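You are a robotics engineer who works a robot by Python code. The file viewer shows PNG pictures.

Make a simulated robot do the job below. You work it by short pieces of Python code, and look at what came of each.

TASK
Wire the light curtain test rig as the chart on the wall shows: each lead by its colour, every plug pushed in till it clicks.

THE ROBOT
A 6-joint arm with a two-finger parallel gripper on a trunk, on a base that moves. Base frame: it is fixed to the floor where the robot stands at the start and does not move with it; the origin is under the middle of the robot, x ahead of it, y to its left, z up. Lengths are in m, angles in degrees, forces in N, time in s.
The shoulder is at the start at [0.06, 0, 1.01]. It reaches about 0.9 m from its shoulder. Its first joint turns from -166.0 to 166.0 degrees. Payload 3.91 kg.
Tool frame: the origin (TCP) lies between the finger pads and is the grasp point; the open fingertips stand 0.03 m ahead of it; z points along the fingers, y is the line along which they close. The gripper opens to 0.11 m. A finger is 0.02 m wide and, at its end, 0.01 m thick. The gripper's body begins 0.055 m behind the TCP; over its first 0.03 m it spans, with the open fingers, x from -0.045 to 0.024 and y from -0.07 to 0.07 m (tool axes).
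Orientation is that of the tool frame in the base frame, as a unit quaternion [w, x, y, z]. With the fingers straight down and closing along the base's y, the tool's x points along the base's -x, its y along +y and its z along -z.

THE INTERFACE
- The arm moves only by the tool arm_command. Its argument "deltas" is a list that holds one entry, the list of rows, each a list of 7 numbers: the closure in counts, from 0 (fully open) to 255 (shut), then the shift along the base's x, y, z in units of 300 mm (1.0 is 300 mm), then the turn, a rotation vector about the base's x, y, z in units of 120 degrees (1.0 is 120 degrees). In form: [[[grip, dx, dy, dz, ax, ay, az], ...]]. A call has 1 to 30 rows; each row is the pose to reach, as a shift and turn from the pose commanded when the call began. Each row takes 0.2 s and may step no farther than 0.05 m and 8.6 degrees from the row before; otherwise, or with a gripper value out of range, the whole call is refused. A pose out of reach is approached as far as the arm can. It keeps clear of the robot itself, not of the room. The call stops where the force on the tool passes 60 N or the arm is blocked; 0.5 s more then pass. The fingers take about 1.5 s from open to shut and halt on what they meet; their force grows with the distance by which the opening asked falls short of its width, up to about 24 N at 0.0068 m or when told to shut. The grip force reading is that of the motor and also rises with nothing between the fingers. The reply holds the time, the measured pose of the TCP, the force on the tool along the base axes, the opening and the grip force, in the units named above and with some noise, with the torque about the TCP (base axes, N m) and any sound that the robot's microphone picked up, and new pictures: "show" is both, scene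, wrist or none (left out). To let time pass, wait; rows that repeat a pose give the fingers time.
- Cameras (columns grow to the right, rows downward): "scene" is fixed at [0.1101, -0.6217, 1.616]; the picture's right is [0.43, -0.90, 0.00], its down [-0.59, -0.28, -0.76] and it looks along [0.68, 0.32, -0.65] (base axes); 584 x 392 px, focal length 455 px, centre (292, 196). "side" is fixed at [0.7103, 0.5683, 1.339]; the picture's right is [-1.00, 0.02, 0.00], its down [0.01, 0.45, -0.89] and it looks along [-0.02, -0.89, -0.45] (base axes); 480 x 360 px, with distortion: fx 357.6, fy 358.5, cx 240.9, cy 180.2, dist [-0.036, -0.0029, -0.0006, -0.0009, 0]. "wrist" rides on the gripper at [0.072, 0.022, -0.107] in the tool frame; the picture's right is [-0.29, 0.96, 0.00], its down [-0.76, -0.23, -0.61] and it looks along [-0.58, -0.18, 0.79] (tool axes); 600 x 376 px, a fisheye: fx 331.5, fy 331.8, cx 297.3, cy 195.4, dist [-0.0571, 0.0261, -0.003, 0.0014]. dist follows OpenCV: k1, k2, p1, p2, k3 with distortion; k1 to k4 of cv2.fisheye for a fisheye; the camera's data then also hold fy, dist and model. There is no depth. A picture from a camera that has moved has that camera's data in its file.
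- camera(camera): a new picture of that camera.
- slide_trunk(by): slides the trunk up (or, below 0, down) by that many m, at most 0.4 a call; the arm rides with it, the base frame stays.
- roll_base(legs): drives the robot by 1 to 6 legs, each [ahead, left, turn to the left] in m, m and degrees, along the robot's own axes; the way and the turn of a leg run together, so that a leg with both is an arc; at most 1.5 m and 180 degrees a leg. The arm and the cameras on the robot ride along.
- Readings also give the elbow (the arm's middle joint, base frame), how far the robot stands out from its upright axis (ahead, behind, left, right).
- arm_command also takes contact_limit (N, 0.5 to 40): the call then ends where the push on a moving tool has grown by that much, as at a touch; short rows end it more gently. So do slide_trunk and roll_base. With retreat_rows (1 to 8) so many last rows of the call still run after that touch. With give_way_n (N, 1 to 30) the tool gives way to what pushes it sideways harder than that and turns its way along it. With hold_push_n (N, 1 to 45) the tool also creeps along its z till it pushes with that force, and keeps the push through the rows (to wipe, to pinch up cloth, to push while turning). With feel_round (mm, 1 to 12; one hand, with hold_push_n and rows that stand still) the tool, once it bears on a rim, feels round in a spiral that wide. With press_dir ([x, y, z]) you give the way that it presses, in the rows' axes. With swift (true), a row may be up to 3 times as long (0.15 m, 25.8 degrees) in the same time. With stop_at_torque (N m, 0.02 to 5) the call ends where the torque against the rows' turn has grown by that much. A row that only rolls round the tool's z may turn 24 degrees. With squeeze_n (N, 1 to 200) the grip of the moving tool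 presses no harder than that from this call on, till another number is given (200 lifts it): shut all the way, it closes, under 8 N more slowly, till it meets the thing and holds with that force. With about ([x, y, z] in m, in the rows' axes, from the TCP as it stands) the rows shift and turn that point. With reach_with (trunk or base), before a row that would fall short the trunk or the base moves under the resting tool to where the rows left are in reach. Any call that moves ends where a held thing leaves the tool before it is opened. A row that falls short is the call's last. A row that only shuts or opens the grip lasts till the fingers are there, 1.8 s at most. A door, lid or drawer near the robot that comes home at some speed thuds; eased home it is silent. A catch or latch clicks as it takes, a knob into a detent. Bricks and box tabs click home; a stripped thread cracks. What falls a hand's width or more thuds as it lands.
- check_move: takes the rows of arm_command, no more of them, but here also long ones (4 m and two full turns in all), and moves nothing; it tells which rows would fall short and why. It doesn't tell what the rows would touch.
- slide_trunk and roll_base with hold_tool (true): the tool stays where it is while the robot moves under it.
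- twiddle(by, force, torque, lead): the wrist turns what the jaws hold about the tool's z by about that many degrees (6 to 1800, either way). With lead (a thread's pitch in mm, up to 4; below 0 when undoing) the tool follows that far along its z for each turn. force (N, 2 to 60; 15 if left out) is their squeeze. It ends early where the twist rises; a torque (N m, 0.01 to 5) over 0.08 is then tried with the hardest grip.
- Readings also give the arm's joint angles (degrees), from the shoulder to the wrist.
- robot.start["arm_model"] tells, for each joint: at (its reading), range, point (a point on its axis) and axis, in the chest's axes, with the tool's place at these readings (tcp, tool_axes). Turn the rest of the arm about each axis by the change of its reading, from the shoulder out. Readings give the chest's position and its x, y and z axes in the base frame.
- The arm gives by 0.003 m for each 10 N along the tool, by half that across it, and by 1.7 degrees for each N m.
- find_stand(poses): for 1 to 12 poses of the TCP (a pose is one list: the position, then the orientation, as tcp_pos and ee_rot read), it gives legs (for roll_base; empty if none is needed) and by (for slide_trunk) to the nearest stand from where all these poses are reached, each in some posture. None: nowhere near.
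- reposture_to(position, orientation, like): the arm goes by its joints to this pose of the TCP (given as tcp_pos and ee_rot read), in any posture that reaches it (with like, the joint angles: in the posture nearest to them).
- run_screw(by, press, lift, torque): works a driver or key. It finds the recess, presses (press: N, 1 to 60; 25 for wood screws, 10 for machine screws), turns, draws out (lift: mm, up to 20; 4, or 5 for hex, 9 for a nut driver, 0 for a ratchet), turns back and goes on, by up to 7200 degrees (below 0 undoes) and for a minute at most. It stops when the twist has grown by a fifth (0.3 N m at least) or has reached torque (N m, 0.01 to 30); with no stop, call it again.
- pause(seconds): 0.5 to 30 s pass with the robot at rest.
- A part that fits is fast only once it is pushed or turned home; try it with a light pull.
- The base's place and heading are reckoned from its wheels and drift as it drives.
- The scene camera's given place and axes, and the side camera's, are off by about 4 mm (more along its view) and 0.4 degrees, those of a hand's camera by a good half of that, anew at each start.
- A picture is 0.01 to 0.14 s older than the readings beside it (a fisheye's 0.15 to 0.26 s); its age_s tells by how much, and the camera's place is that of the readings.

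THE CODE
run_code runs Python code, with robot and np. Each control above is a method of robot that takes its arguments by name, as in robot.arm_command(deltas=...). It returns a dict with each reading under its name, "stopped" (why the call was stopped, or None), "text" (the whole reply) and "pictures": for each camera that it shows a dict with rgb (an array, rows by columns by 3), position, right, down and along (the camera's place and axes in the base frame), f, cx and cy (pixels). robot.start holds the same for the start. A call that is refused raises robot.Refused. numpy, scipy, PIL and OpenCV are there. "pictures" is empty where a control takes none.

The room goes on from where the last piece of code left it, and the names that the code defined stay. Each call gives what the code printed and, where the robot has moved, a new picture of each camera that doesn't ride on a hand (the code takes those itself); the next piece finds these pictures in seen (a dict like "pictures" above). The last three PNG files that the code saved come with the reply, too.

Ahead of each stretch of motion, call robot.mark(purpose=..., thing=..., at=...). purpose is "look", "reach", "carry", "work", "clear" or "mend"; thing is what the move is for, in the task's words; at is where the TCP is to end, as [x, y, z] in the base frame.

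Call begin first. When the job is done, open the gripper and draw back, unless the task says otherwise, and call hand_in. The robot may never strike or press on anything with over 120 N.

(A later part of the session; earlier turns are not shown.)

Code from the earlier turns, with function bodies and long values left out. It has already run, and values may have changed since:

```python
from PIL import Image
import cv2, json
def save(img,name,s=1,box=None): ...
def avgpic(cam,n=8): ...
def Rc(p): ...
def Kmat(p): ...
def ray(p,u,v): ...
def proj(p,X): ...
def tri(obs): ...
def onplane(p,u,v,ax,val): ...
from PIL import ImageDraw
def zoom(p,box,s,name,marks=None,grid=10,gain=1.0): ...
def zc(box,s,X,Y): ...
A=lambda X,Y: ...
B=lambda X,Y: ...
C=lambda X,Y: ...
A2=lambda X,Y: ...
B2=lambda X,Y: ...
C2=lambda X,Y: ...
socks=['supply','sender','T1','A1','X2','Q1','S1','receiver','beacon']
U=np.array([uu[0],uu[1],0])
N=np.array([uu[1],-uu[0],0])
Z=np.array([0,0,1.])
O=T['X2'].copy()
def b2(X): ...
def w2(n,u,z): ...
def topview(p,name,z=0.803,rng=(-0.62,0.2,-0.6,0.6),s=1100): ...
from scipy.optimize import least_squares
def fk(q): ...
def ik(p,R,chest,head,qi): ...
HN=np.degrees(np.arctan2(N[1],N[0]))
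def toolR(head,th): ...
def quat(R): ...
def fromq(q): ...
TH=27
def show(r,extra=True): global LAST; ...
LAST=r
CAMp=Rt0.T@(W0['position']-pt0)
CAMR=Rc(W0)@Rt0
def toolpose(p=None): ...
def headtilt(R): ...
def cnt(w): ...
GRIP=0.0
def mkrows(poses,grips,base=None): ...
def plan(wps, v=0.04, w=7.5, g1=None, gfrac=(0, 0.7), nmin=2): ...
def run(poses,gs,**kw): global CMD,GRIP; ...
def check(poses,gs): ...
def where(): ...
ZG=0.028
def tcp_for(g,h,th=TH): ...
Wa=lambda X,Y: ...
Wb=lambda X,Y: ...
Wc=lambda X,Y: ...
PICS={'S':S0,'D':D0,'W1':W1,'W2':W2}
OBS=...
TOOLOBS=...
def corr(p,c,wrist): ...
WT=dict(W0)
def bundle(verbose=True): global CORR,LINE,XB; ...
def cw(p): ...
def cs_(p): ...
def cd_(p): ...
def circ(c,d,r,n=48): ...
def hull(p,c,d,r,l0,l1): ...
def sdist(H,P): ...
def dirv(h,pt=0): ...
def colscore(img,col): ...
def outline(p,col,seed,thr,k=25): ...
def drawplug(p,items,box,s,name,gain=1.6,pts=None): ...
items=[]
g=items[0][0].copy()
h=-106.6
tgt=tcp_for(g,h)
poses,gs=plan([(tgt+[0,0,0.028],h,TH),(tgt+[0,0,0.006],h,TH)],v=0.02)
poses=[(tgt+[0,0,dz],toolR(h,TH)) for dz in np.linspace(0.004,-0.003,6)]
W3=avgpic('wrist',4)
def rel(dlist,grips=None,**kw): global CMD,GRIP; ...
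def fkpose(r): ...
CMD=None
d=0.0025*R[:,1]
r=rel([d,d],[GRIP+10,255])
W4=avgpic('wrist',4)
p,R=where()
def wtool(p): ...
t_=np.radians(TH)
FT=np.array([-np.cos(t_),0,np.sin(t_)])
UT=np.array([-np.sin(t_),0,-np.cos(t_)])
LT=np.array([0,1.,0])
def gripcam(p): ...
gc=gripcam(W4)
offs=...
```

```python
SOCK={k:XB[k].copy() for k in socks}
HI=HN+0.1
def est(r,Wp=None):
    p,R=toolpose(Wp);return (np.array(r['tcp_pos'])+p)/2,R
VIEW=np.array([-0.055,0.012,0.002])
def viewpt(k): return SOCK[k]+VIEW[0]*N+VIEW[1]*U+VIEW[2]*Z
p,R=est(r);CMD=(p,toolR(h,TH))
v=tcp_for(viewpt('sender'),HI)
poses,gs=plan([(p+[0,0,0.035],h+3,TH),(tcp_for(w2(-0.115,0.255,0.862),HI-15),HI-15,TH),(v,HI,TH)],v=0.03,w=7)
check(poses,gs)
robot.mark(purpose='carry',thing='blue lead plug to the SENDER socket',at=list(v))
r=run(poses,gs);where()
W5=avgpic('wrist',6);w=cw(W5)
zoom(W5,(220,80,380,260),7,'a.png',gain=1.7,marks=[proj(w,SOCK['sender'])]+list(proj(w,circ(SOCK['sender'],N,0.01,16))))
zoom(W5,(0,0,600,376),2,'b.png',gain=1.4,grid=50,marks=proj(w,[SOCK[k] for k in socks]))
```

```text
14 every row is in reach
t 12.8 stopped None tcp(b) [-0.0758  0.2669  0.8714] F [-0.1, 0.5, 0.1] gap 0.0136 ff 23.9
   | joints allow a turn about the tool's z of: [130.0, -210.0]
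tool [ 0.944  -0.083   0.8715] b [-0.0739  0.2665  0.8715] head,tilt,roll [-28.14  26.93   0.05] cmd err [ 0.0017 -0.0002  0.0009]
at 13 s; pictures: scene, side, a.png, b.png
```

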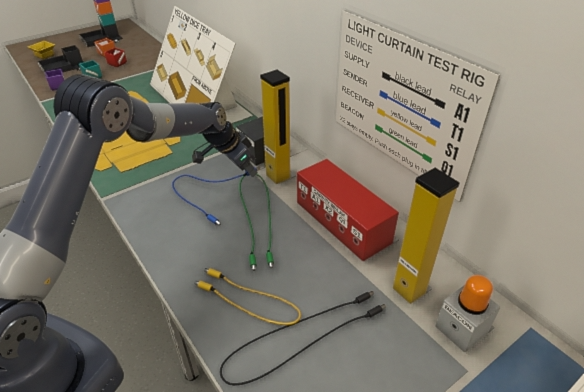

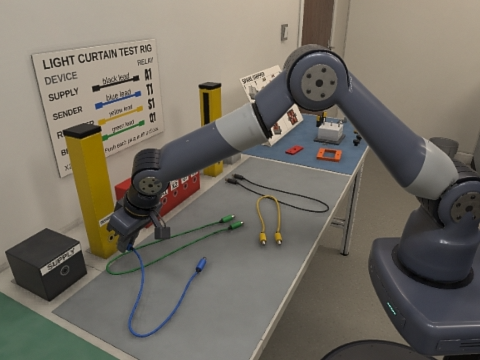

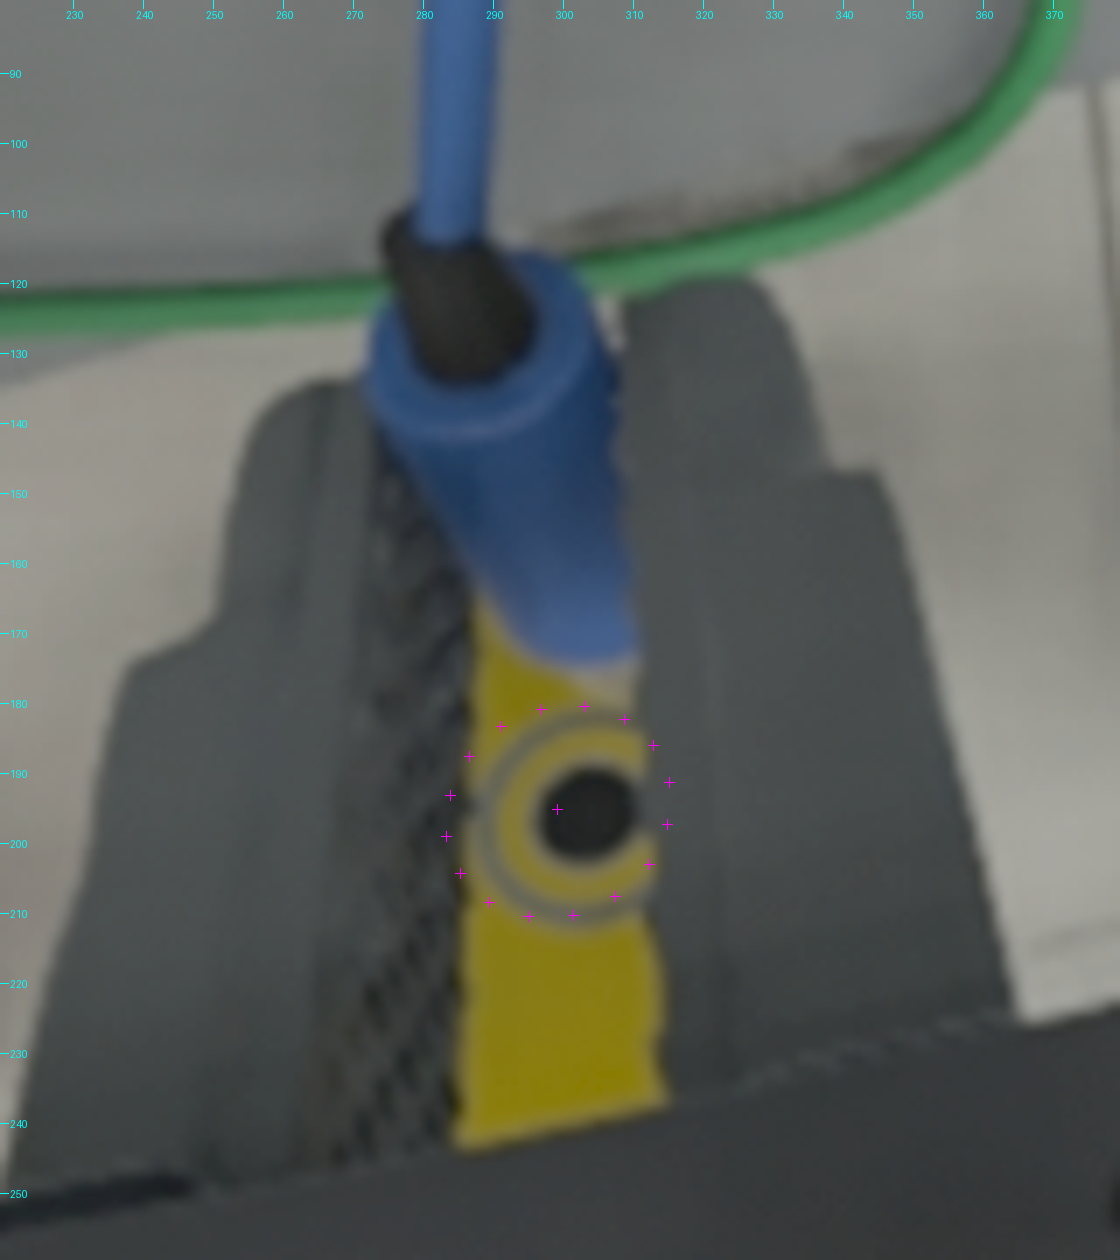

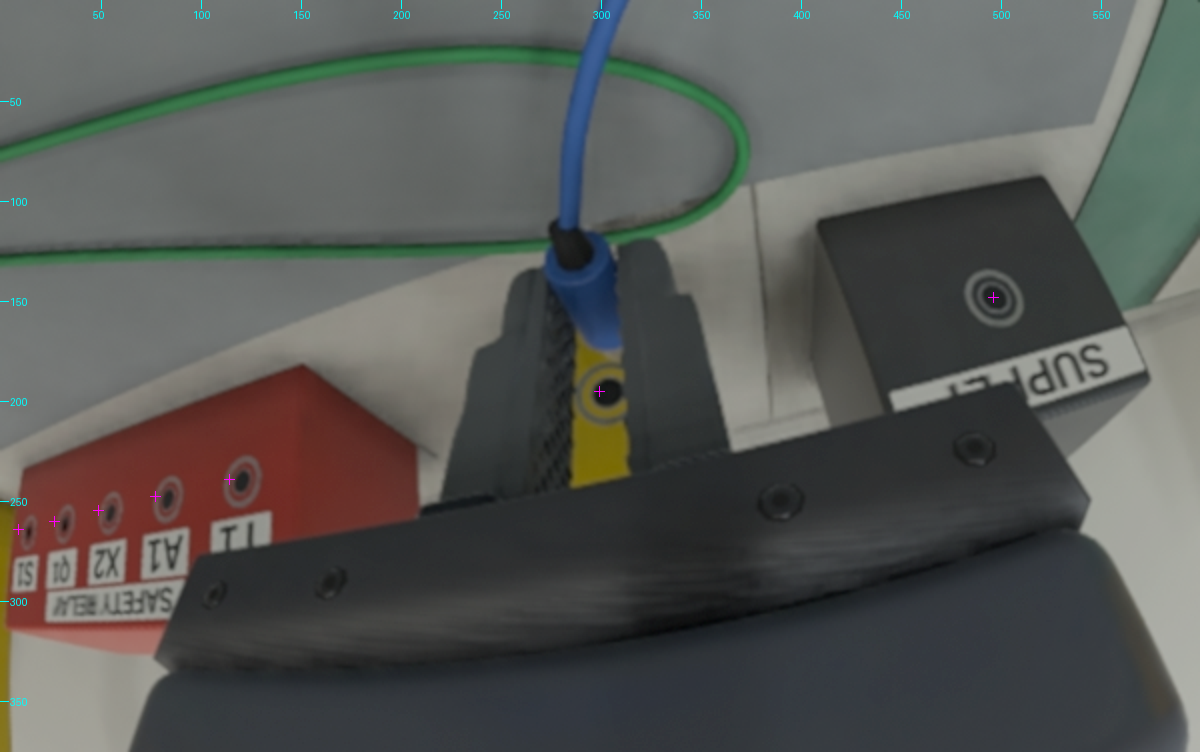

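```python
def findsock(w,k,dbg=None):
    s=10000;h_=0.016;a=np.arange(-h_,h_+1e-9,1/s);UU,ZZ=np.meshgrid(-a,-a)
    X=SOCK[k]+UU.reshape(-1,1)*U+ZZ.reshape(-1,1)*Z
    uv=proj(w,X).reshape(len(a),len(a),2).astype(np.float32)
    im=cv2.remap(w['rgb'],uv[...,0],uv[...,1],cv2.INTER_CUBIC);g=im.astype(np.float32).max(2)
    rr=np.hypot(*np.meshgrid(np.arange(-70,71),np.arange(-70,71)))
    ker=np.where(rr<42,-1./(rr<42).sum(),0)+np.where((rr>48)&(rr<66),1./((rr>48)&(rr<66)).sum(),0)
    sc=cv2.filter2D(g,-1,ker.astype(np.float32));sc[:60]=sc[-60:]=-99;sc[:,:60]=sc[:,-60:]=-99
    y,x=np.unravel_index(sc.argmax(),sc.shape)
    if dbg is not None:
        im=(255*(im/255.)**(1/1.6)).astype(np.uint8);cv2.circle(im,(int(x),int(y)),46,(255,0,255),1);cv2.circle(im,(int(x),int(y)),100,(255,0,255),1);dbg.append(im)
    return tuple(uv[y,x].astype(float))
def addsocks(name,P,keys):
    global OBS
    PICS[name]=P;OBS=[o for o in OBS if o[0]!=name];dbg=[]
    for k in keys: OBS.append((name,k,findsock(cw(P),k,dbg),0.4))
    while len(dbg)%4: dbg.append(np.zeros_like(dbg[0]))
    Image.fromarray(np.vstack([np.hstack(dbg[i:i+4]) for i in range(0,len(dbg),4)])).save('c.png')
def bundle(verbose=True):
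    global CORR,XB,LINE,PC,SOCK
    names=sorted({o[1] for o in OBS});ni={k:i for i,k in enumerate(names)}
    wn=sorted({o[0] for o in OBS if o[0][0]=='W'});wi={k:i for i,k in enumerate(wn)};m=18+6*len(wn)
    x0=np.r_[CORR['S'],CORR['D'],CORR['W'],np.zeros(6*len(wn)),np.concatenate([XB[k] for k in names]),LINE]
    grp={}
    for c,k,uv,s in OBS: grp.setdefault(c,[]).append((ni[k],uv,s))
    def f(x):
        cs={'S':x[:6],'D':x[6:12],'W':x[12:18]};X=x[m:-3].reshape(-1,3);r=[];pc=x[18:m].reshape(-1,6)
        for c,l in grp.items():
            p=corr(PICS[c],cs[c[0]],0)
            if c in wi: p=corr(p,pc[wi[c]],0)
            uv=np.atleast_2d(proj(p,X[[i for i,_,_ in l]]))
            r.append(((uv-np.array([a for _,a,_ in l]))/np.array([s for _,_,s in l])[:,None]).ravel())
        p=corr(WT,cs['W'],0)
        r.append(((proj(p,[a for a,_,_ in TOOLOBS])-np.array([a for _,a,_ in TOOLOBS]))/np.array([s for _,_,s in TOOLOBS])[:,None]).ravel())
        for c in 'SD': r+= [cs[c][:3]/0.008,cs[c][3:]/np.radians(0.6)]
        r+=[cs['W'][:3]/0.002,cs['W'][3:]/np.radians(0.25),pc[:,:3].ravel()/0.001,pc[:,3:].ravel()/np.radians(0.15)]
        Sx=X[[ni[k] for k in socks]]-O
        r+=[(Sx@N-x[-3]-x[-2]*(Sx@U))/0.0002,(Sx[:,2]-x[-1])/0.0002]
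        return np.concatenate(r)
    s=least_squares(f,x0,loss='soft_l1',f_scale=2,x_scale=0.001,max_nfev=15);x=s.x
    CORR={'S':x[:6],'D':x[6:12],'W':x[12:18]};XB={k:x[m+3*i:m+3+3*i] for k,i in ni.items()};LINE=x[-3:]
    PC={k:x[18+6*i:24+6*i] for k,i in wi.items()};SOCK={k:XB[k].copy() for k in socks}
    if verbose:
        print('cost',s.cost,len(s.fun),'line',LINE)
        print('W',CORR['W'][:3],np.degrees(CORR['W'][3:]))
        for c in PC: print(c,PC[c][:3],np.degrees(PC[c][3:]))
        for c,k,uv,sg in OBS:
            p=corr(PICS[c],CORR[c[0]],0)
            if c in PC:p=corr(p,PC[c],0)
            e=proj(p,XB[k])-uv
            if np.abs(e).max()>1.8*sg: print('  res',c,k,e)
def truetool(name):
    p=corr(cw(PICS[name]),PC[name],0);q=cw(WT);R=Rc(p).T@Rc(q);return p['position']-R@q['position'],R
addsocks('W5',W5,['supply','sender','T1','A1','X2','Q1','S1'])
bundle()
for k in socks: print(k,b2(SOCK[k]))
p,R=truetool('W5');print(b2(p),headtilt(R))
M=np.array([FT,LT,UT]);print('socket in grip frame',M@(R.T@(SOCK['sender']-p)-[0,0,ZG]))
def fitheld(P,col,name='a.png',thr=0.08,x0=(0,0,0,0),pts=None):
    gc=gripcam(P)
    if pts is None:
        Pn=outline(gc,col,(292,150),thr,13);Pn=Pn[(Pn[:,0]<304)|(Pn[:,1]<124)]
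        Pn=Pn[~((Pn[:,1]<139)&(Pn[:,0]>275.5)&(Pn[:,0]<297))]
    else: Pn=np.array(pts)
    def f(x): return np.r_[sdist(hull(gc,np.array([x[0],x[1],x[2]]),dirv(0,x[3]),0.0077,-0.0142,0.0142),Pn)/3,x[1]/0.0004,x[3]/3,x[2]/0.002]
    s=least_squares(f,x0,loss='cauchy',f_scale=0.4,x_scale=[.001,.001,.001,1],jac=lambda x:np.array([(f(x+e)-f(x-e))/(2*e.sum()) for e in np.diag([2e-4,2e-4,2e-4,.3])]).T)
    x=s.x;drawplug(gc,[(x[:3],dirv(0,x[3]))],(250,95,350,215),8,name,pts=Pn);print('held',x,'tip',x[:3]+0.0265*dirv(0,x[3]));return x
hx=fitheld(W5,'blue')
```

```text
cost 23.815873097959663 278 line [-0.0059  0.003   0.8431]
W [-0.0002 -0.0005  0.0026] [ 0.0889 -0.1006 -0.1476]
W1 [ 0.      0.0005 -0.0003] [ 0.1113  0.0141 -0.0104]
W2 [ 0.001  -0.001   0.0001] [-0.0957 -0.142   0.096 ]
W5 [-0.0008 -0.0001 -0.0012] [-0.028   0.0805 -0.168 ]
supply [-0.0047  0.3861  0.843 ]
sender [-0.0051  0.2549  0.8431]
T1 [-0.0056  0.1053  0.8431]
A1 [-0.0056  0.0556  0.843 ]
X2 [-0.0059  0.0052  0.843 ]
Q1 [-0.006  -0.0455  0.8431]
S1 [-0.0062 -0.0955  0.8431]
receiver [-0.0066 -0.2457  0.8431]
beacon [-0.007  -0.3763  0.8431]
[-0.0753  0.2658  0.8718] (np.float64(-28.278296891658723), np.float64(26.91290621343314), np.float64(0.17439061175842085))
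socket in grip frame [ 0.0575 -0.0111 -0.0036]
held [-0.002   0.      0.0009 -4.9089] tip [ 0.0244  0.     -0.0013]
at 13 s; pictures: c.png, a.png
```

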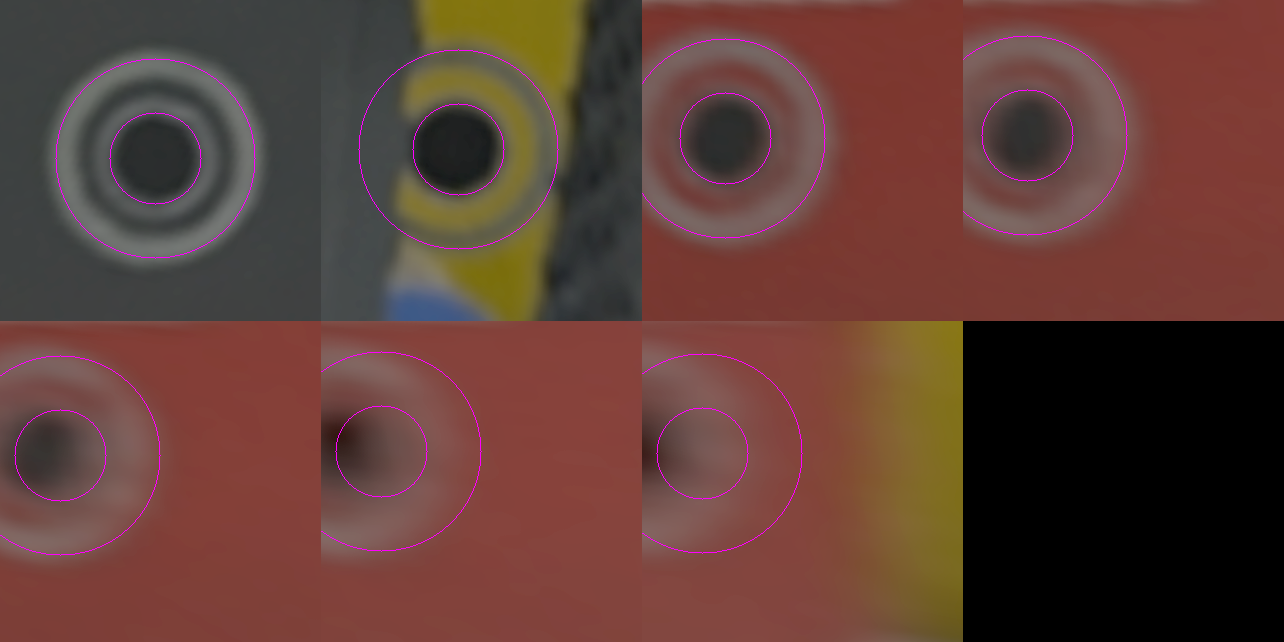

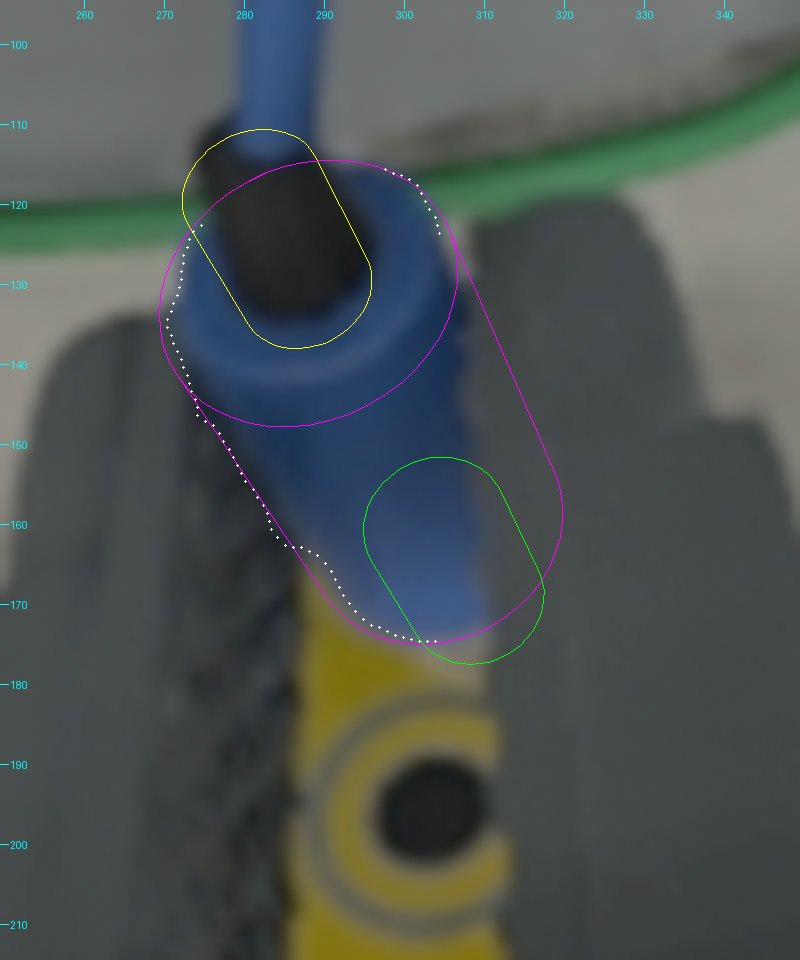

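```python
addsocks('W5',W5,['supply','sender','T1','A1','X2','Q1']);bundle()
for k in socks: print(k,b2(SOCK[k]))
p,R=truetool('W5');sg=M@(R.T@(SOCK['sender']-p)-[0,0,ZG]);print('socket in grip frame',sg,headtilt(R))
tip=np.array([0.0245,0,0.0006])
d=R@(M.T@(sg-tip-[0.005,0,0]));print(b2(O+d))
dn=(d@N)*N;dl=d-dn
robot.mark(purpose='carry',thing='blue lead plug to the SENDER socket',at=list(p+d))
r=rel([dn*a+dl*b for a,b in[(0.15,0.25),(0.45,0.7),(0.8,1),(1,1)]]);where()
W6=avgpic('wrist',4)
zoom(W6,(250,95,350,215),8,'a.png',gain=1.7)
```

```text
cost 20.625306719057285 276 line [-0.0052 -0.0001  0.843 ]
W [ 0.0003 -0.0008  0.0026] [ 0.175   0.0599 -0.0922]
W1 [ 0.      0.0005 -0.0003] [0.1029 0.0045 0.0229]
W2 [ 0.0011 -0.0008  0.0001] [-0.0621 -0.176   0.1052]
W5 [-0.0006 -0.0002 -0.0012] [-0.0185  0.198  -0.1949]
supply [-0.0052  0.3853  0.843 ]
sender [-0.0052  0.2546  0.843 ]
T1 [-0.0052  0.1042  0.843 ]
A1 [-0.0052  0.0541  0.8429]
X2 [-0.0052  0.0042  0.843 ]
Q1 [-0.0052 -0.046   0.843 ]
S1 [-0.0051 -0.096   0.843 ]
receiver [-0.0052 -0.2467  0.843 ]
beacon [-0.0051 -0.3773  0.843 ]
socket in grip frame [ 0.0575 -0.0112 -0.0036] (np.float64(-28.395674264992877), np.float64(26.89997817541994), np.float64(0.1486639348067575))
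[ 0.028  -0.0112 -0.0042]
t 14.0 stopped None tcp(b) [-0.0457  0.2549  0.8665] F [0.0, 0.2, 0.5] gap 0.0136 ff 23.9
   | joints allow a turn about the tool's z of: [130.0, -200.0]
tool [ 0.9643 -0.1064  0.866 ] b [-0.0449  0.2555  0.866 ] head,tilt,roll [-28.19  26.88   0.03] cmd err [ 0.0027 -0.0006 -0.0005]
at 14 s; pictures: scene, side, c.png, a.png
```

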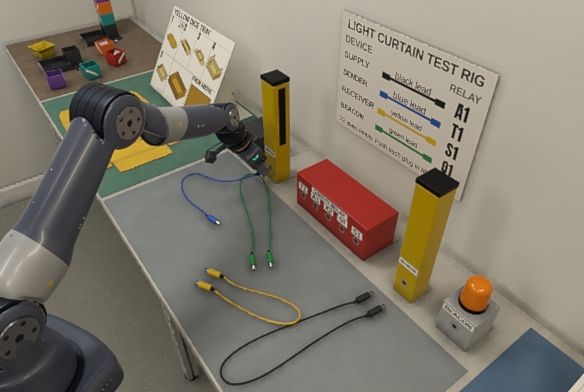

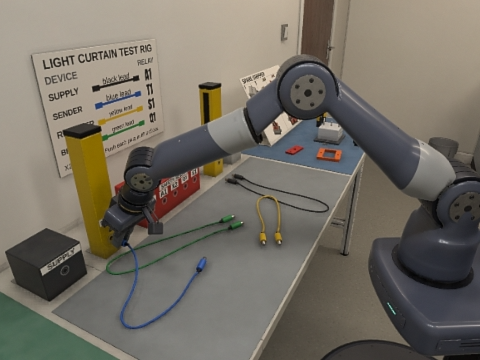

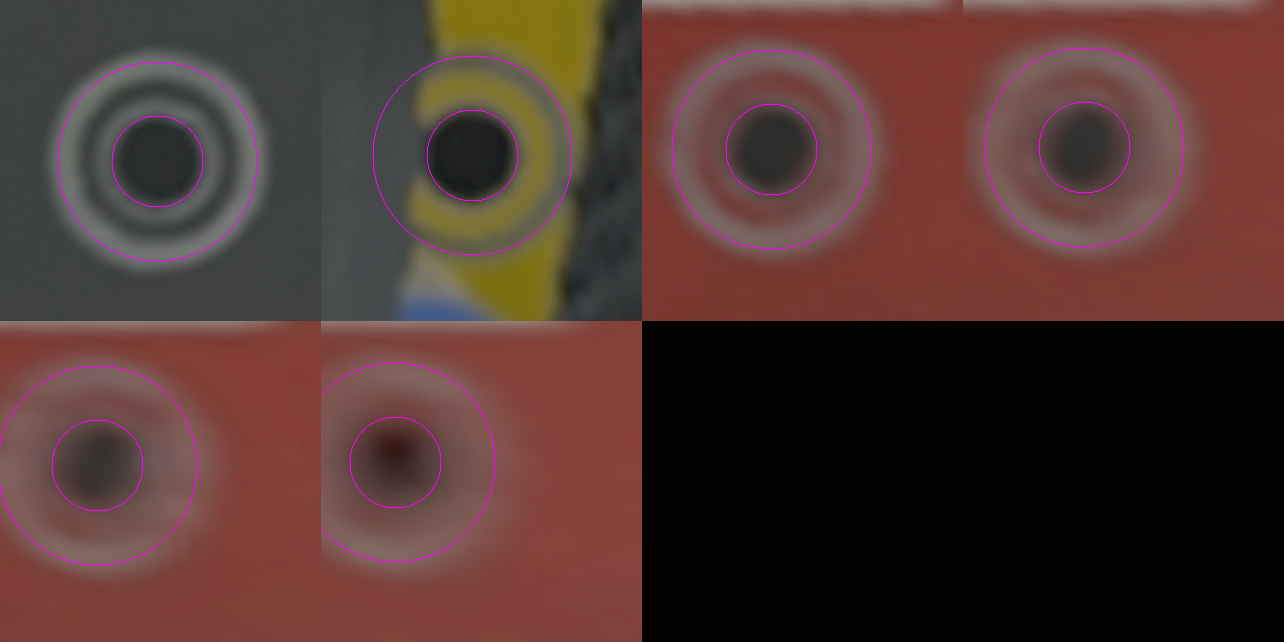

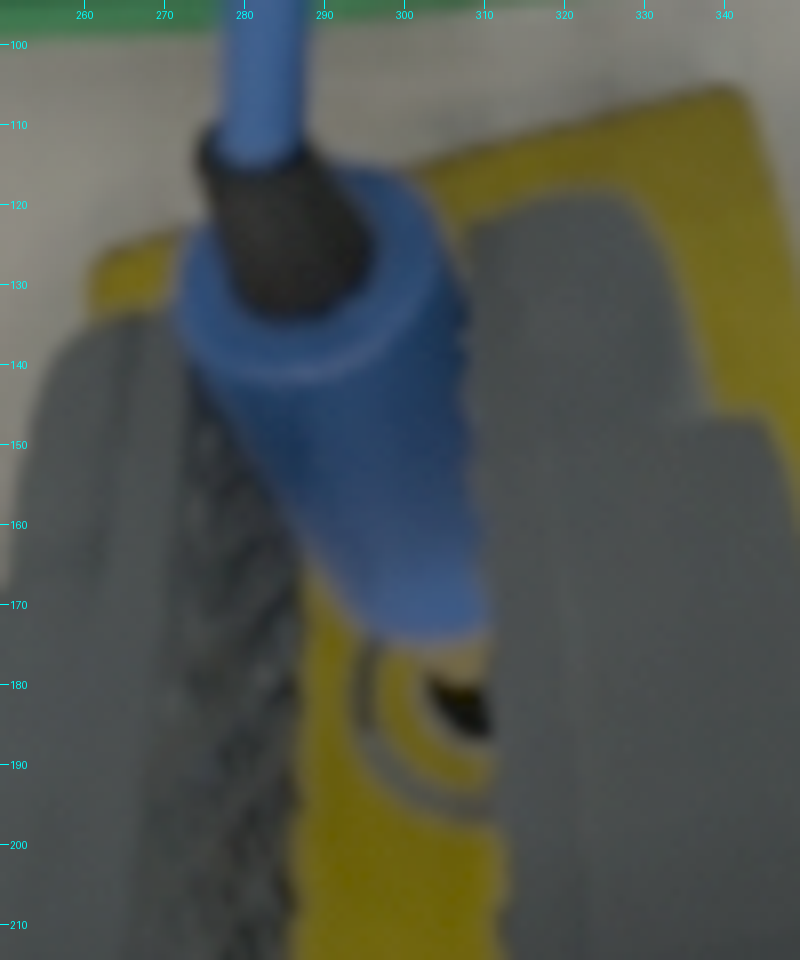

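```python
gc=gripcam(W6);c=np.array([0.0295,0,0.0006])
zoom(W6,(270,140,350,215),10,'b.png',gain=1.7,marks=list(proj(gc,circ(c,dirv(0),0.0046,16)))+list(proj(gc,circ(c,dirv(0),0.0098,24))))
p,R=toolpose()
robot.mark(purpose='work',thing='blue lead plug into the SENDER socket',at=list(p+0.018*N))
r=rel([N*x for x in np.linspace(0.003,0.021,7)],contact_limit=12);where()
F=np.array(r['wrist_force']);print(F@N,F@U,F[2],r['torque'])
W7=avgpic('wrist',4)
zoom(W7,(250,95,350,215),8,'a.png',gain=1.7)
```

```text
t 15.2 stopped stopped in row 4: the force on the tool changed by as much as was asked; the commanded pose now lies on the row's line, as far along as the tool got tcp(b) [-0.0451  0.2552  0.8671] F [-1.9, 0.9, 0.9] gap 0.0136 ff 24.6
   | joints allow a turn about the tool's z of: [130.0, -200.0]
   | stopped in row 4: the force on the tool changed by as much as was asked; the commanded pose now lies on the row's line, as far along as the tool got
tool [ 0.964  -0.106   0.8667] b [-0.0454  0.2557  0.8667] head,tilt,roll [-28.31  26.66   0.02] cmd err None
-2.0994741865037208 -0.11049045300178609 0.9 [0.01, 0.0, 0.03]
at 15 s; pictures: scene, side, b.png, a.png
```

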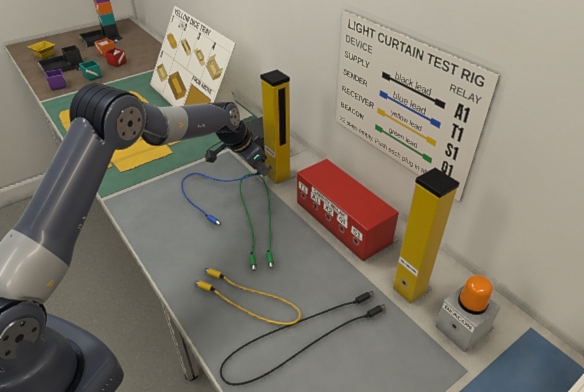

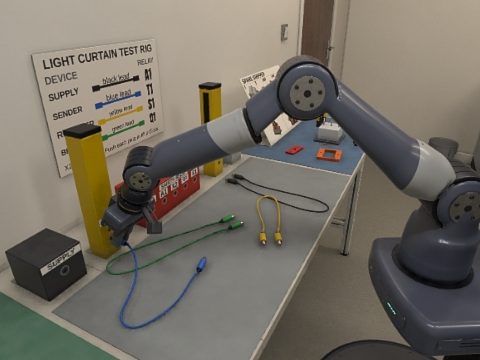

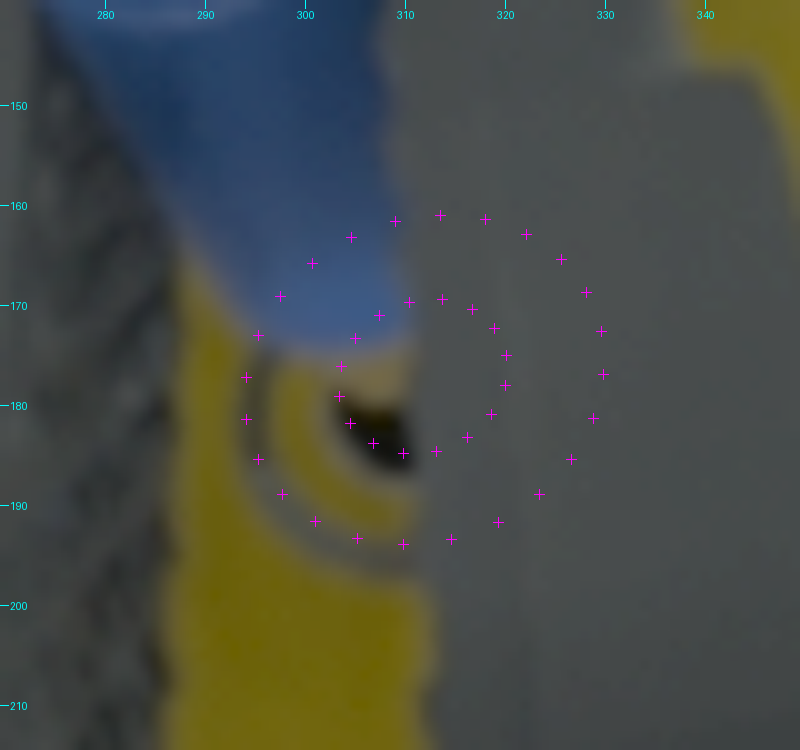

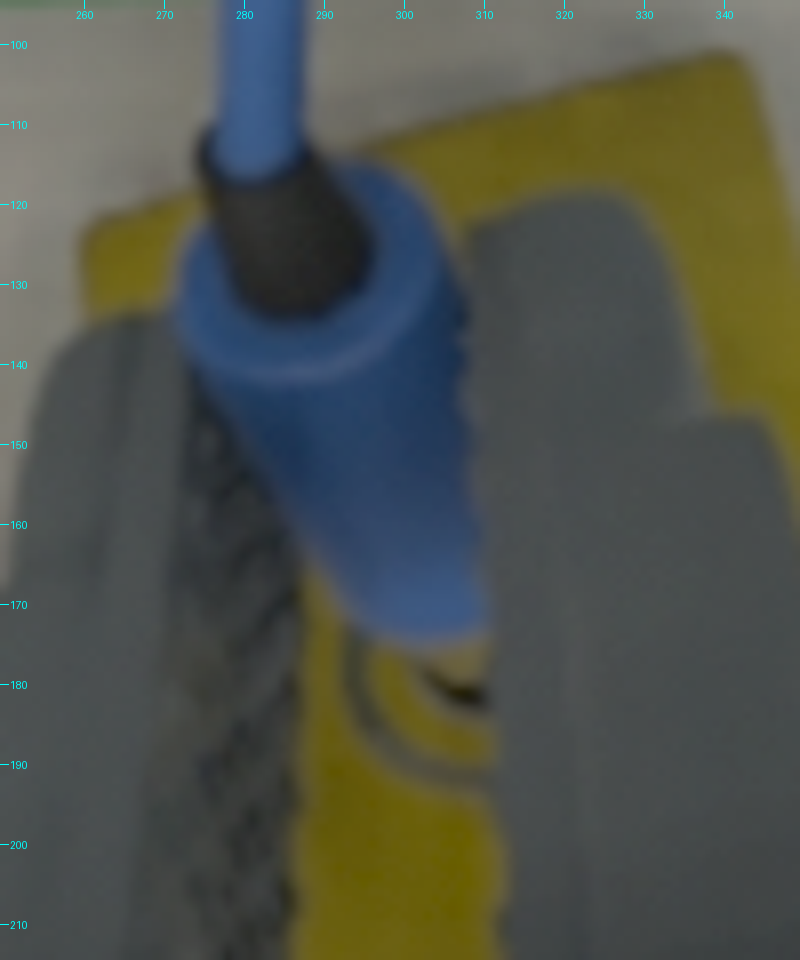

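```python
p,R=toolpose()
robot.mark(purpose='work',thing='blue lead plug into the SENDER socket',at=list(p+0.012*N))
r=rel([np.zeros(3)]*3,hold_push_n=18,feel_round=3,press_dir=[float(x) for x in N]);where()
F=np.array(r['wrist_force']);print(F@N,F@U,F[2],r['torque'])
W8=avgpic('wrist',4)
zoom(W8,(250,95,350,215),8,'a.png',gain=1.7)
```

```text
t 19.2 stopped stopped in row 3: it sank and bears again, or is held from two sides; the commanded pose is now the measured one tcp(b) [-0.0317  0.2546  0.8712] F [-6.5, 2.4, 3.8] gap 0.0136 ff 23.7
   | mean force: [-6.37, 3.72, 1.8]
   | joints allow a turn about the tool's z of: [140.0, -200.0]
   | the tool went since the first touch: [0.0117, -0.0055, 0.003]
   | heard: snap
   | stopped in row 3: it sank and bears again, or is held from two sides; the commanded pose is now the measured one
tool [ 0.9769 -0.1126  0.8701] b [-0.0309  0.256   0.8701] head,tilt,roll [-28.29  23.19  -0.5 ] cmd err None
-6.859918045655358 -0.9754611252592119 3.8 [-0.03, 0.0, -0.03]
at 19 s; pictures: scene, side, a.png
```

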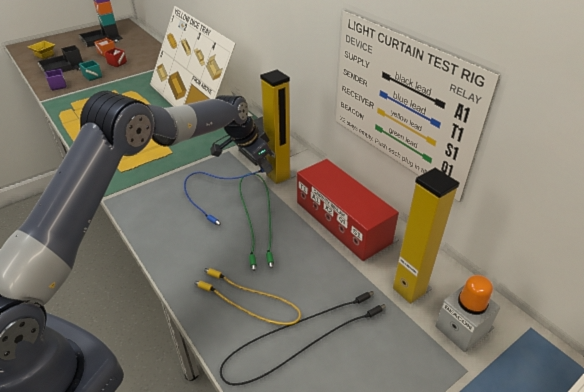

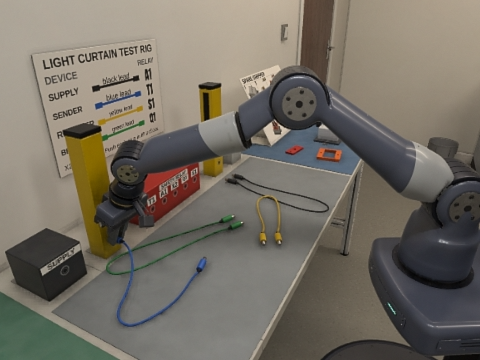

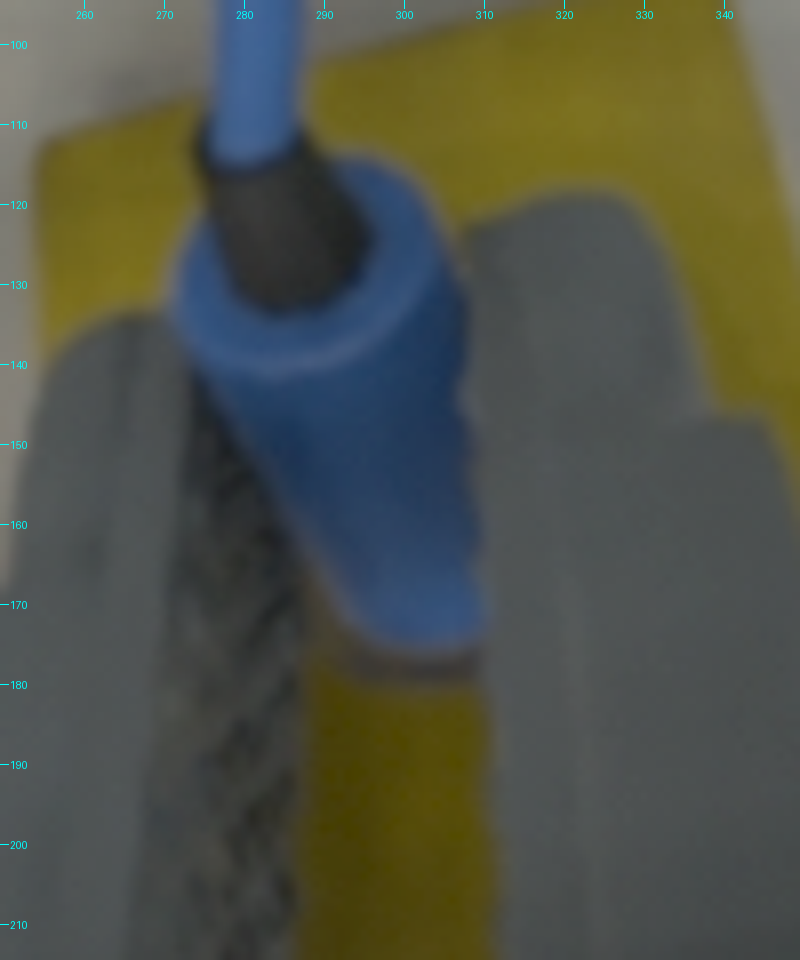

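```python
def fb(r):
    F=np.array(r.get('mean force',r['wrist_force']));return np.array([F@N,F@U,F[2]])
p,R=toolpose()
robot.mark(purpose='work',thing='blue lead plug in the SENDER socket, light pull',at=list(p-0.002*N))
r=rel([-0.002*N]*3);where();print(fb(r),r['torque'])
W9=avgpic('wrist',4)
zoom(W9,(250,95,350,215),8,'a.png',gain=1.7)
```

```text
t 19.8 stopped None tcp(b) [-0.0318  0.2546  0.871 ] F [3.4, -1.1, 1.7] gap 0.0136 ff 24.0
   | mean force: [2.51, -0.97, 1.78]
   | joints allow a turn about the tool's z of: [140.0, -200.0]
tool [ 0.9774 -0.1128  0.871 ] b [-0.0304  0.2561  0.871 ] head,tilt,roll [-28.23  23.43  -0.37] cmd err None
[2.6695 0.3386 1.78  ] [-0.07, -0.15, 0.01]
at 20 s; pictures: scene, side, a.png
```

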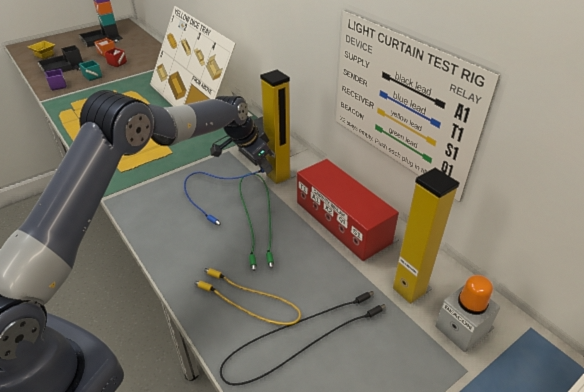

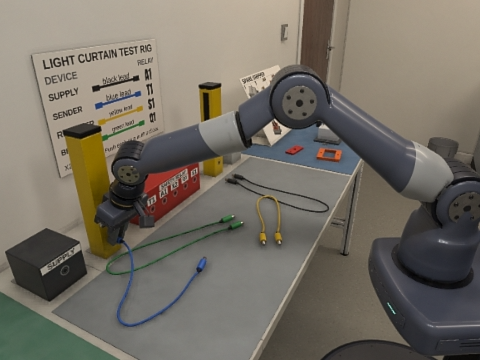

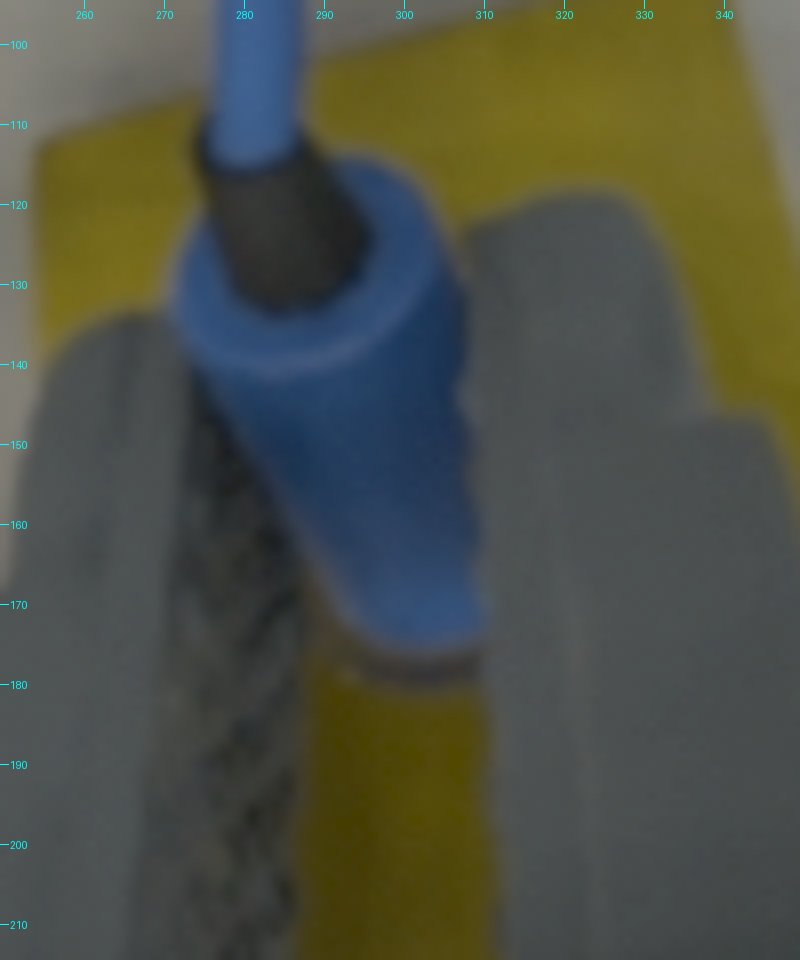

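```python
ZP=0.8062
def colscore(img,col):
    f=img.astype(np.float32);r,g,b=f[...,0],f[...,1],f[...,2];s=r+g+b+15
    if col=='blue': return (b-(r+g)/2)/s
    if col=='green': return (g-(r+b)/2)/s
    if col=='yellow': return ((r+g)/2-b)/s
    if col=='black': return 1-f.mean(2)/np.median(f.mean(2))
def rect(p,n0,u0,half=0.06,s=5000,z=None):
    a=np.arange(half,-half,-1/s);UU,NN=np.meshgrid(u0+a,n0+a)
    X=O+NN.reshape(-1,1)*N+UU.reshape(-1,1)*U+(z or ZP)*Z
    uv=proj(p,X).reshape(len(a),len(a),2).astype(np.float32)
    im=cv2.remap(p['rgb'],uv[...,0],uv[...,1],cv2.INTER_CUBIC);im=Image.fromarray((255*(im/255.)**(1/1.4)).astype(np.uint8));d=ImageDraw.Draw(im)
    st=0.02 if half<0.11 else 0.05
    for v in np.arange(-1,1,st):
        y=(n0+half-v)*s;x=(u0+half-v)*s
        d.line([0,y,10,y],fill=(0,255,255));d.text((12,y-5),'%.2f'%v,fill=(0,255,255))
        d.line([x,0,x,10],fill=(0,255,255));d.text((x-10,12),'%.2f'%v,fill=(0,255,255))
    return im
def rects(ps,n0,u0,name='a.png',half=0.06,s=5000,plugs=()):
    ims=[]
    for p in ps:
        im=rect(p,n0,u0,half,s);d=ImageDraw.Draw(im)
        for c,h in plugs:
            f=dirv(h);l=dirv(h+90)
            P=[b2(c+a*f+b*l) for a,b in[(-.015,.008),(.015,.008),(.015,.0045),(.027,.0045),(.027,-.0045),(.015,-.0045),(.015,-.008),(-.015,-.008),(-.015,.008)]]
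            d.line([((u0+half-q[1])*s,(n0+half-q[0])*s) for q in P],fill=(255,0,255))
        ims.append(np.array(im))
    Image.fromarray(np.hstack(ims)).save(name)
def fixedpics(n=4): return cs_(avgpic('scene',n)),cd_(avgpic('side',n))
Sx,Dx=fixedpics()
rects([Sx,Dx],-0.22,0.2,plugs=[(items[1][0],-107)])
```

```text
at 20 s; pictures: a.png
```

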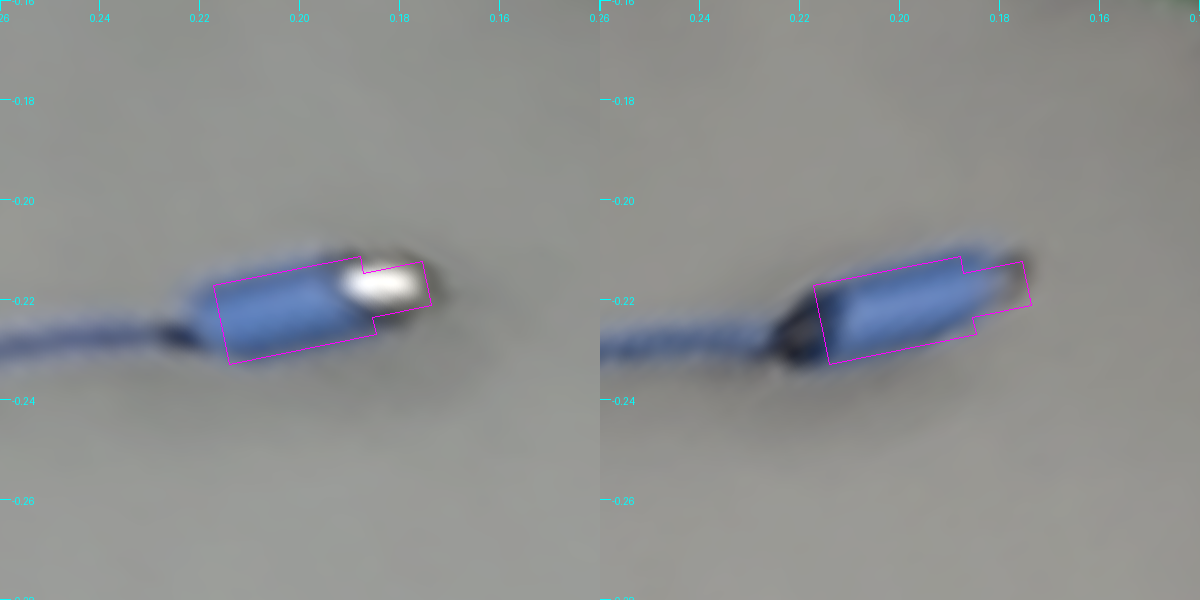

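```python
OPEN=cnt(0.031)
def release_go(g,h,thing_old,thing_new,via=None,up=0.03,op=None):
    global CMD,GRIP
    op=OPEN if op is None else op
    p,R=est(LAST);CMD=(p,R);h0,t0,_=headtilt(R)
    back=p-0.03*R[:,2]-0.006*N
    robot.mark(purpose='clear',thing=thing_old,at=list(back))
    r=rel([np.zeros(3)],[OPEN])
    pre=tcp_for(np.array(g)+[0,0,up],h)
    wps=[(back,h0,t0)]+(via or [])+[(pre,h,TH)]
    poses,gs=plan(wps,v=0.04,w=7.8,g1=op,gfrac=(0.4,0.8))
    check(poses,gs)
    robot.mark(purpose='reach',thing=thing_new,at=list(tcp_for(g,h)))
    r=run(poses,gs);where();return r
def fitlying(P,col,g,h,name='a.png',thr=0.06,k=13):
    w=cw(P);Pn=outline(w,col,proj(w,g),thr,k)
    Pn=Pn[sdist(hull(w,np.array(g),dirv(h),0.013,-0.022,0.022),Pn)<0]
    def f(x): return sdist(hull(w,np.r_[x[:2],ZP],dirv(x[2]),0.008,-0.0142,0.0142),Pn)
    x=np.array([g[0],g[1],h])
    for fs in (3,0.6):
        x=least_squares(f,x,loss='cauchy',f_scale=fs,x_scale=[.001,.001,1],jac=lambda x:np.array([(f(x+e)-f(x-e))/(2*e.sum()) for e in np.diag([2e-4,2e-4,.3])]).T).x
    c=np.r_[x[:2],ZP];uv=proj(w,c).astype(int)
    drawplug(w,[(c,dirv(x[2]))],(max(0,uv[0]-70),max(0,uv[1]-60),uv[0]+70,uv[1]+70),6,name,pts=Pn)
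    print('plug',b2(c),'head',round(x[2],1),'res',np.median(np.abs(f(x))).round(2),'moved',b2(c)-b2(g));return c,x[2]
g=items[1][0].copy();g[2]=ZP;h=-105.5
r=release_go(g,h,'blue lead plug in the SENDER socket','blue lead, second plug',via=[(tcp_for(w2(-0.15,0.22,0.875),HI-45),HI-45,TH)])
Wa_=avgpic('wrist',4)
g,h=fitlying(Wa_,'blue',g,h)
Sx,Dx=fixedpics();zoom(Dx,(70,200,150,280),10,'b.png')
```

```text
t 20.4 stopped None tcp(b) [-0.0332  0.2544  0.8696] F [-0.3, 0.3, 0.3] gap 0.0306 ff 0.0
   | mean force: [1.25, -0.46, 0.53]
   | joints allow a turn about the tool's z of: [140.0, -200.0]
13 every row is in reach
t 23.4 stopped None tcp(b) [-0.227   0.213   0.8593] F [0.2, 0.8, -0.5] gap 0.0306 ff 0.1
   | joints allow a turn about the tool's z of: [40.0, -290.0]
tool [ 0.7855 -0.0574  0.8597] b [-0.2256  0.2137  0.8597] head,tilt,roll [-105.55   26.74   -0.13] cmd err [-0.0005  0.0005 -0.0014]
plug [-0.223   0.2031  0.8062] head -107.0 res 0.49 moved [-0.0009  0.002   0.    ]
at 23 s; pictures: scene, side, a.png, b.png
```

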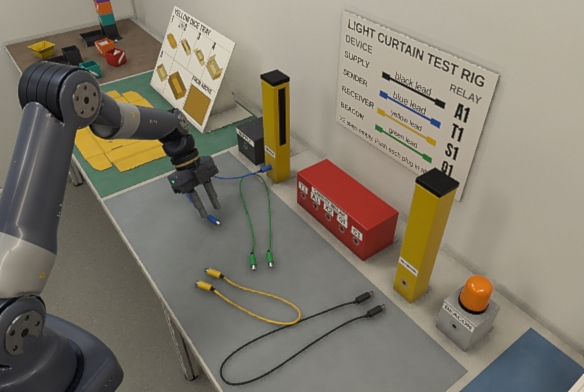

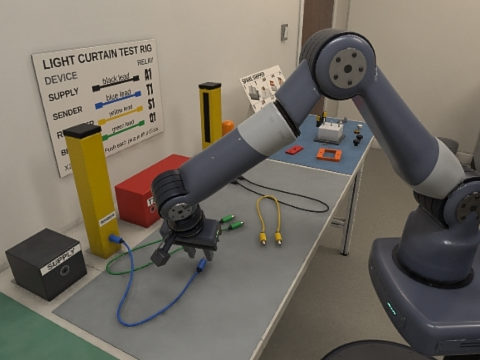

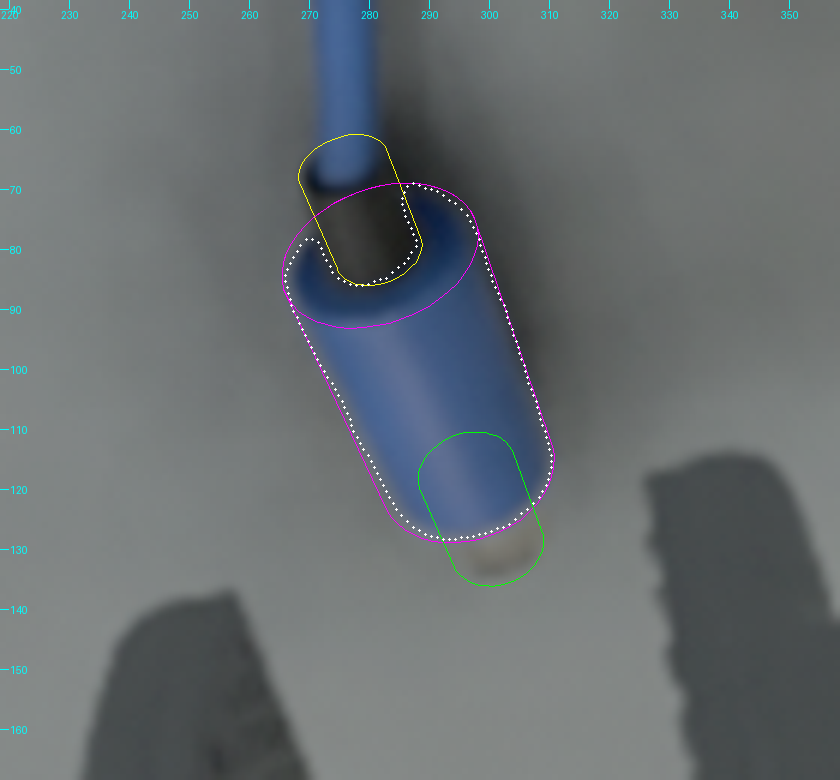

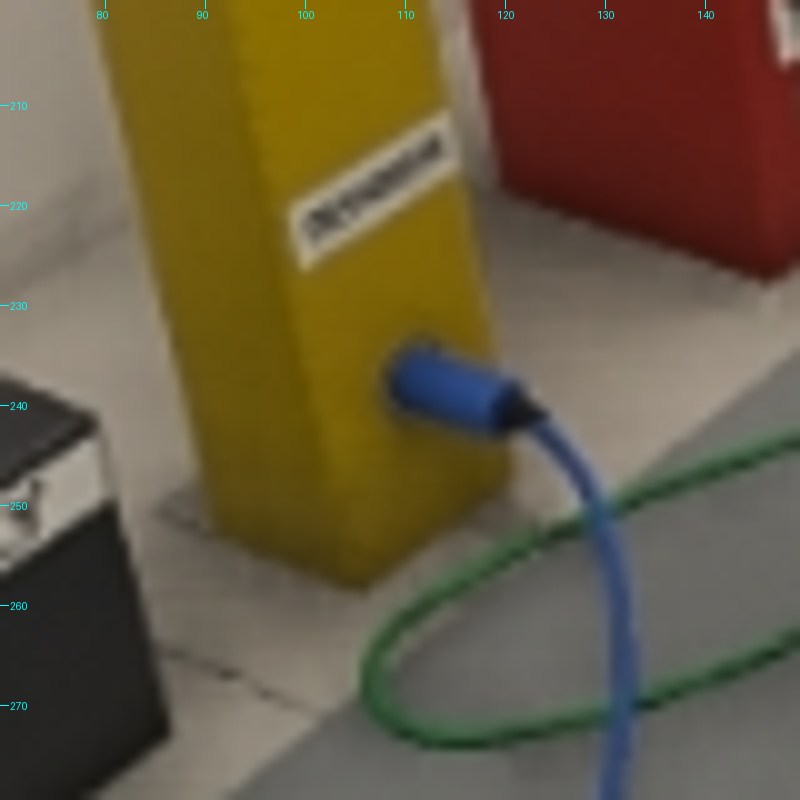

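```python
def grasp(g,h,P,thing,dz=0.0):
    global CMD
    p,R=toolpose(P);p=p.copy();p[2]=(p[2]+LAST['tcp_pos'][2])/2
    tgt=tcp_for(g,h)+[0,0,dz];CMD=(p,CMD[1] if CMD is not None else R)
    mid=tgt.copy();mid[2]=tgt[2]+0.55*(p[2]-tgt[2])
    poses,gs=plan([(mid,h,TH),(tgt,h,TH)],v=0.012,w=4)
    poses.append(poses[-1]);gs.append(gs[-1]);poses.append(poses[-1]);gs.append(255.)
    robot.mark(purpose='reach',thing=thing,at=list(tgt))
    r=run(poses,gs);where();return r
r=grasp(g,-106.5,Wa_,'blue lead, second plug');h=-106.5
Wb_=avgpic('wrist',4)
drawplug(gripcam(Wb_),[(np.zeros(3),dirv(0))],(250,95,350,215),8,'a.png')
```

```text
t 25.3 stopped None tcp(b) [-0.2266  0.2145  0.832 ] F [-0.9, -0.8, 1.8] gap 0.0135 ff 23.6
   | mean force: [-0.02, -0.01, 0.17]
   | joints allow a turn about the tool's z of: [40.0, -300.0]
tool [ 0.7848 -0.0563  0.8326] b [-0.2267  0.2144  0.8326] head,tilt,roll [-106.56   26.64    0.08] cmd err [-0.0015 -0.0004  0.0014]
at 25 s; pictures: scene, side, a.png
```

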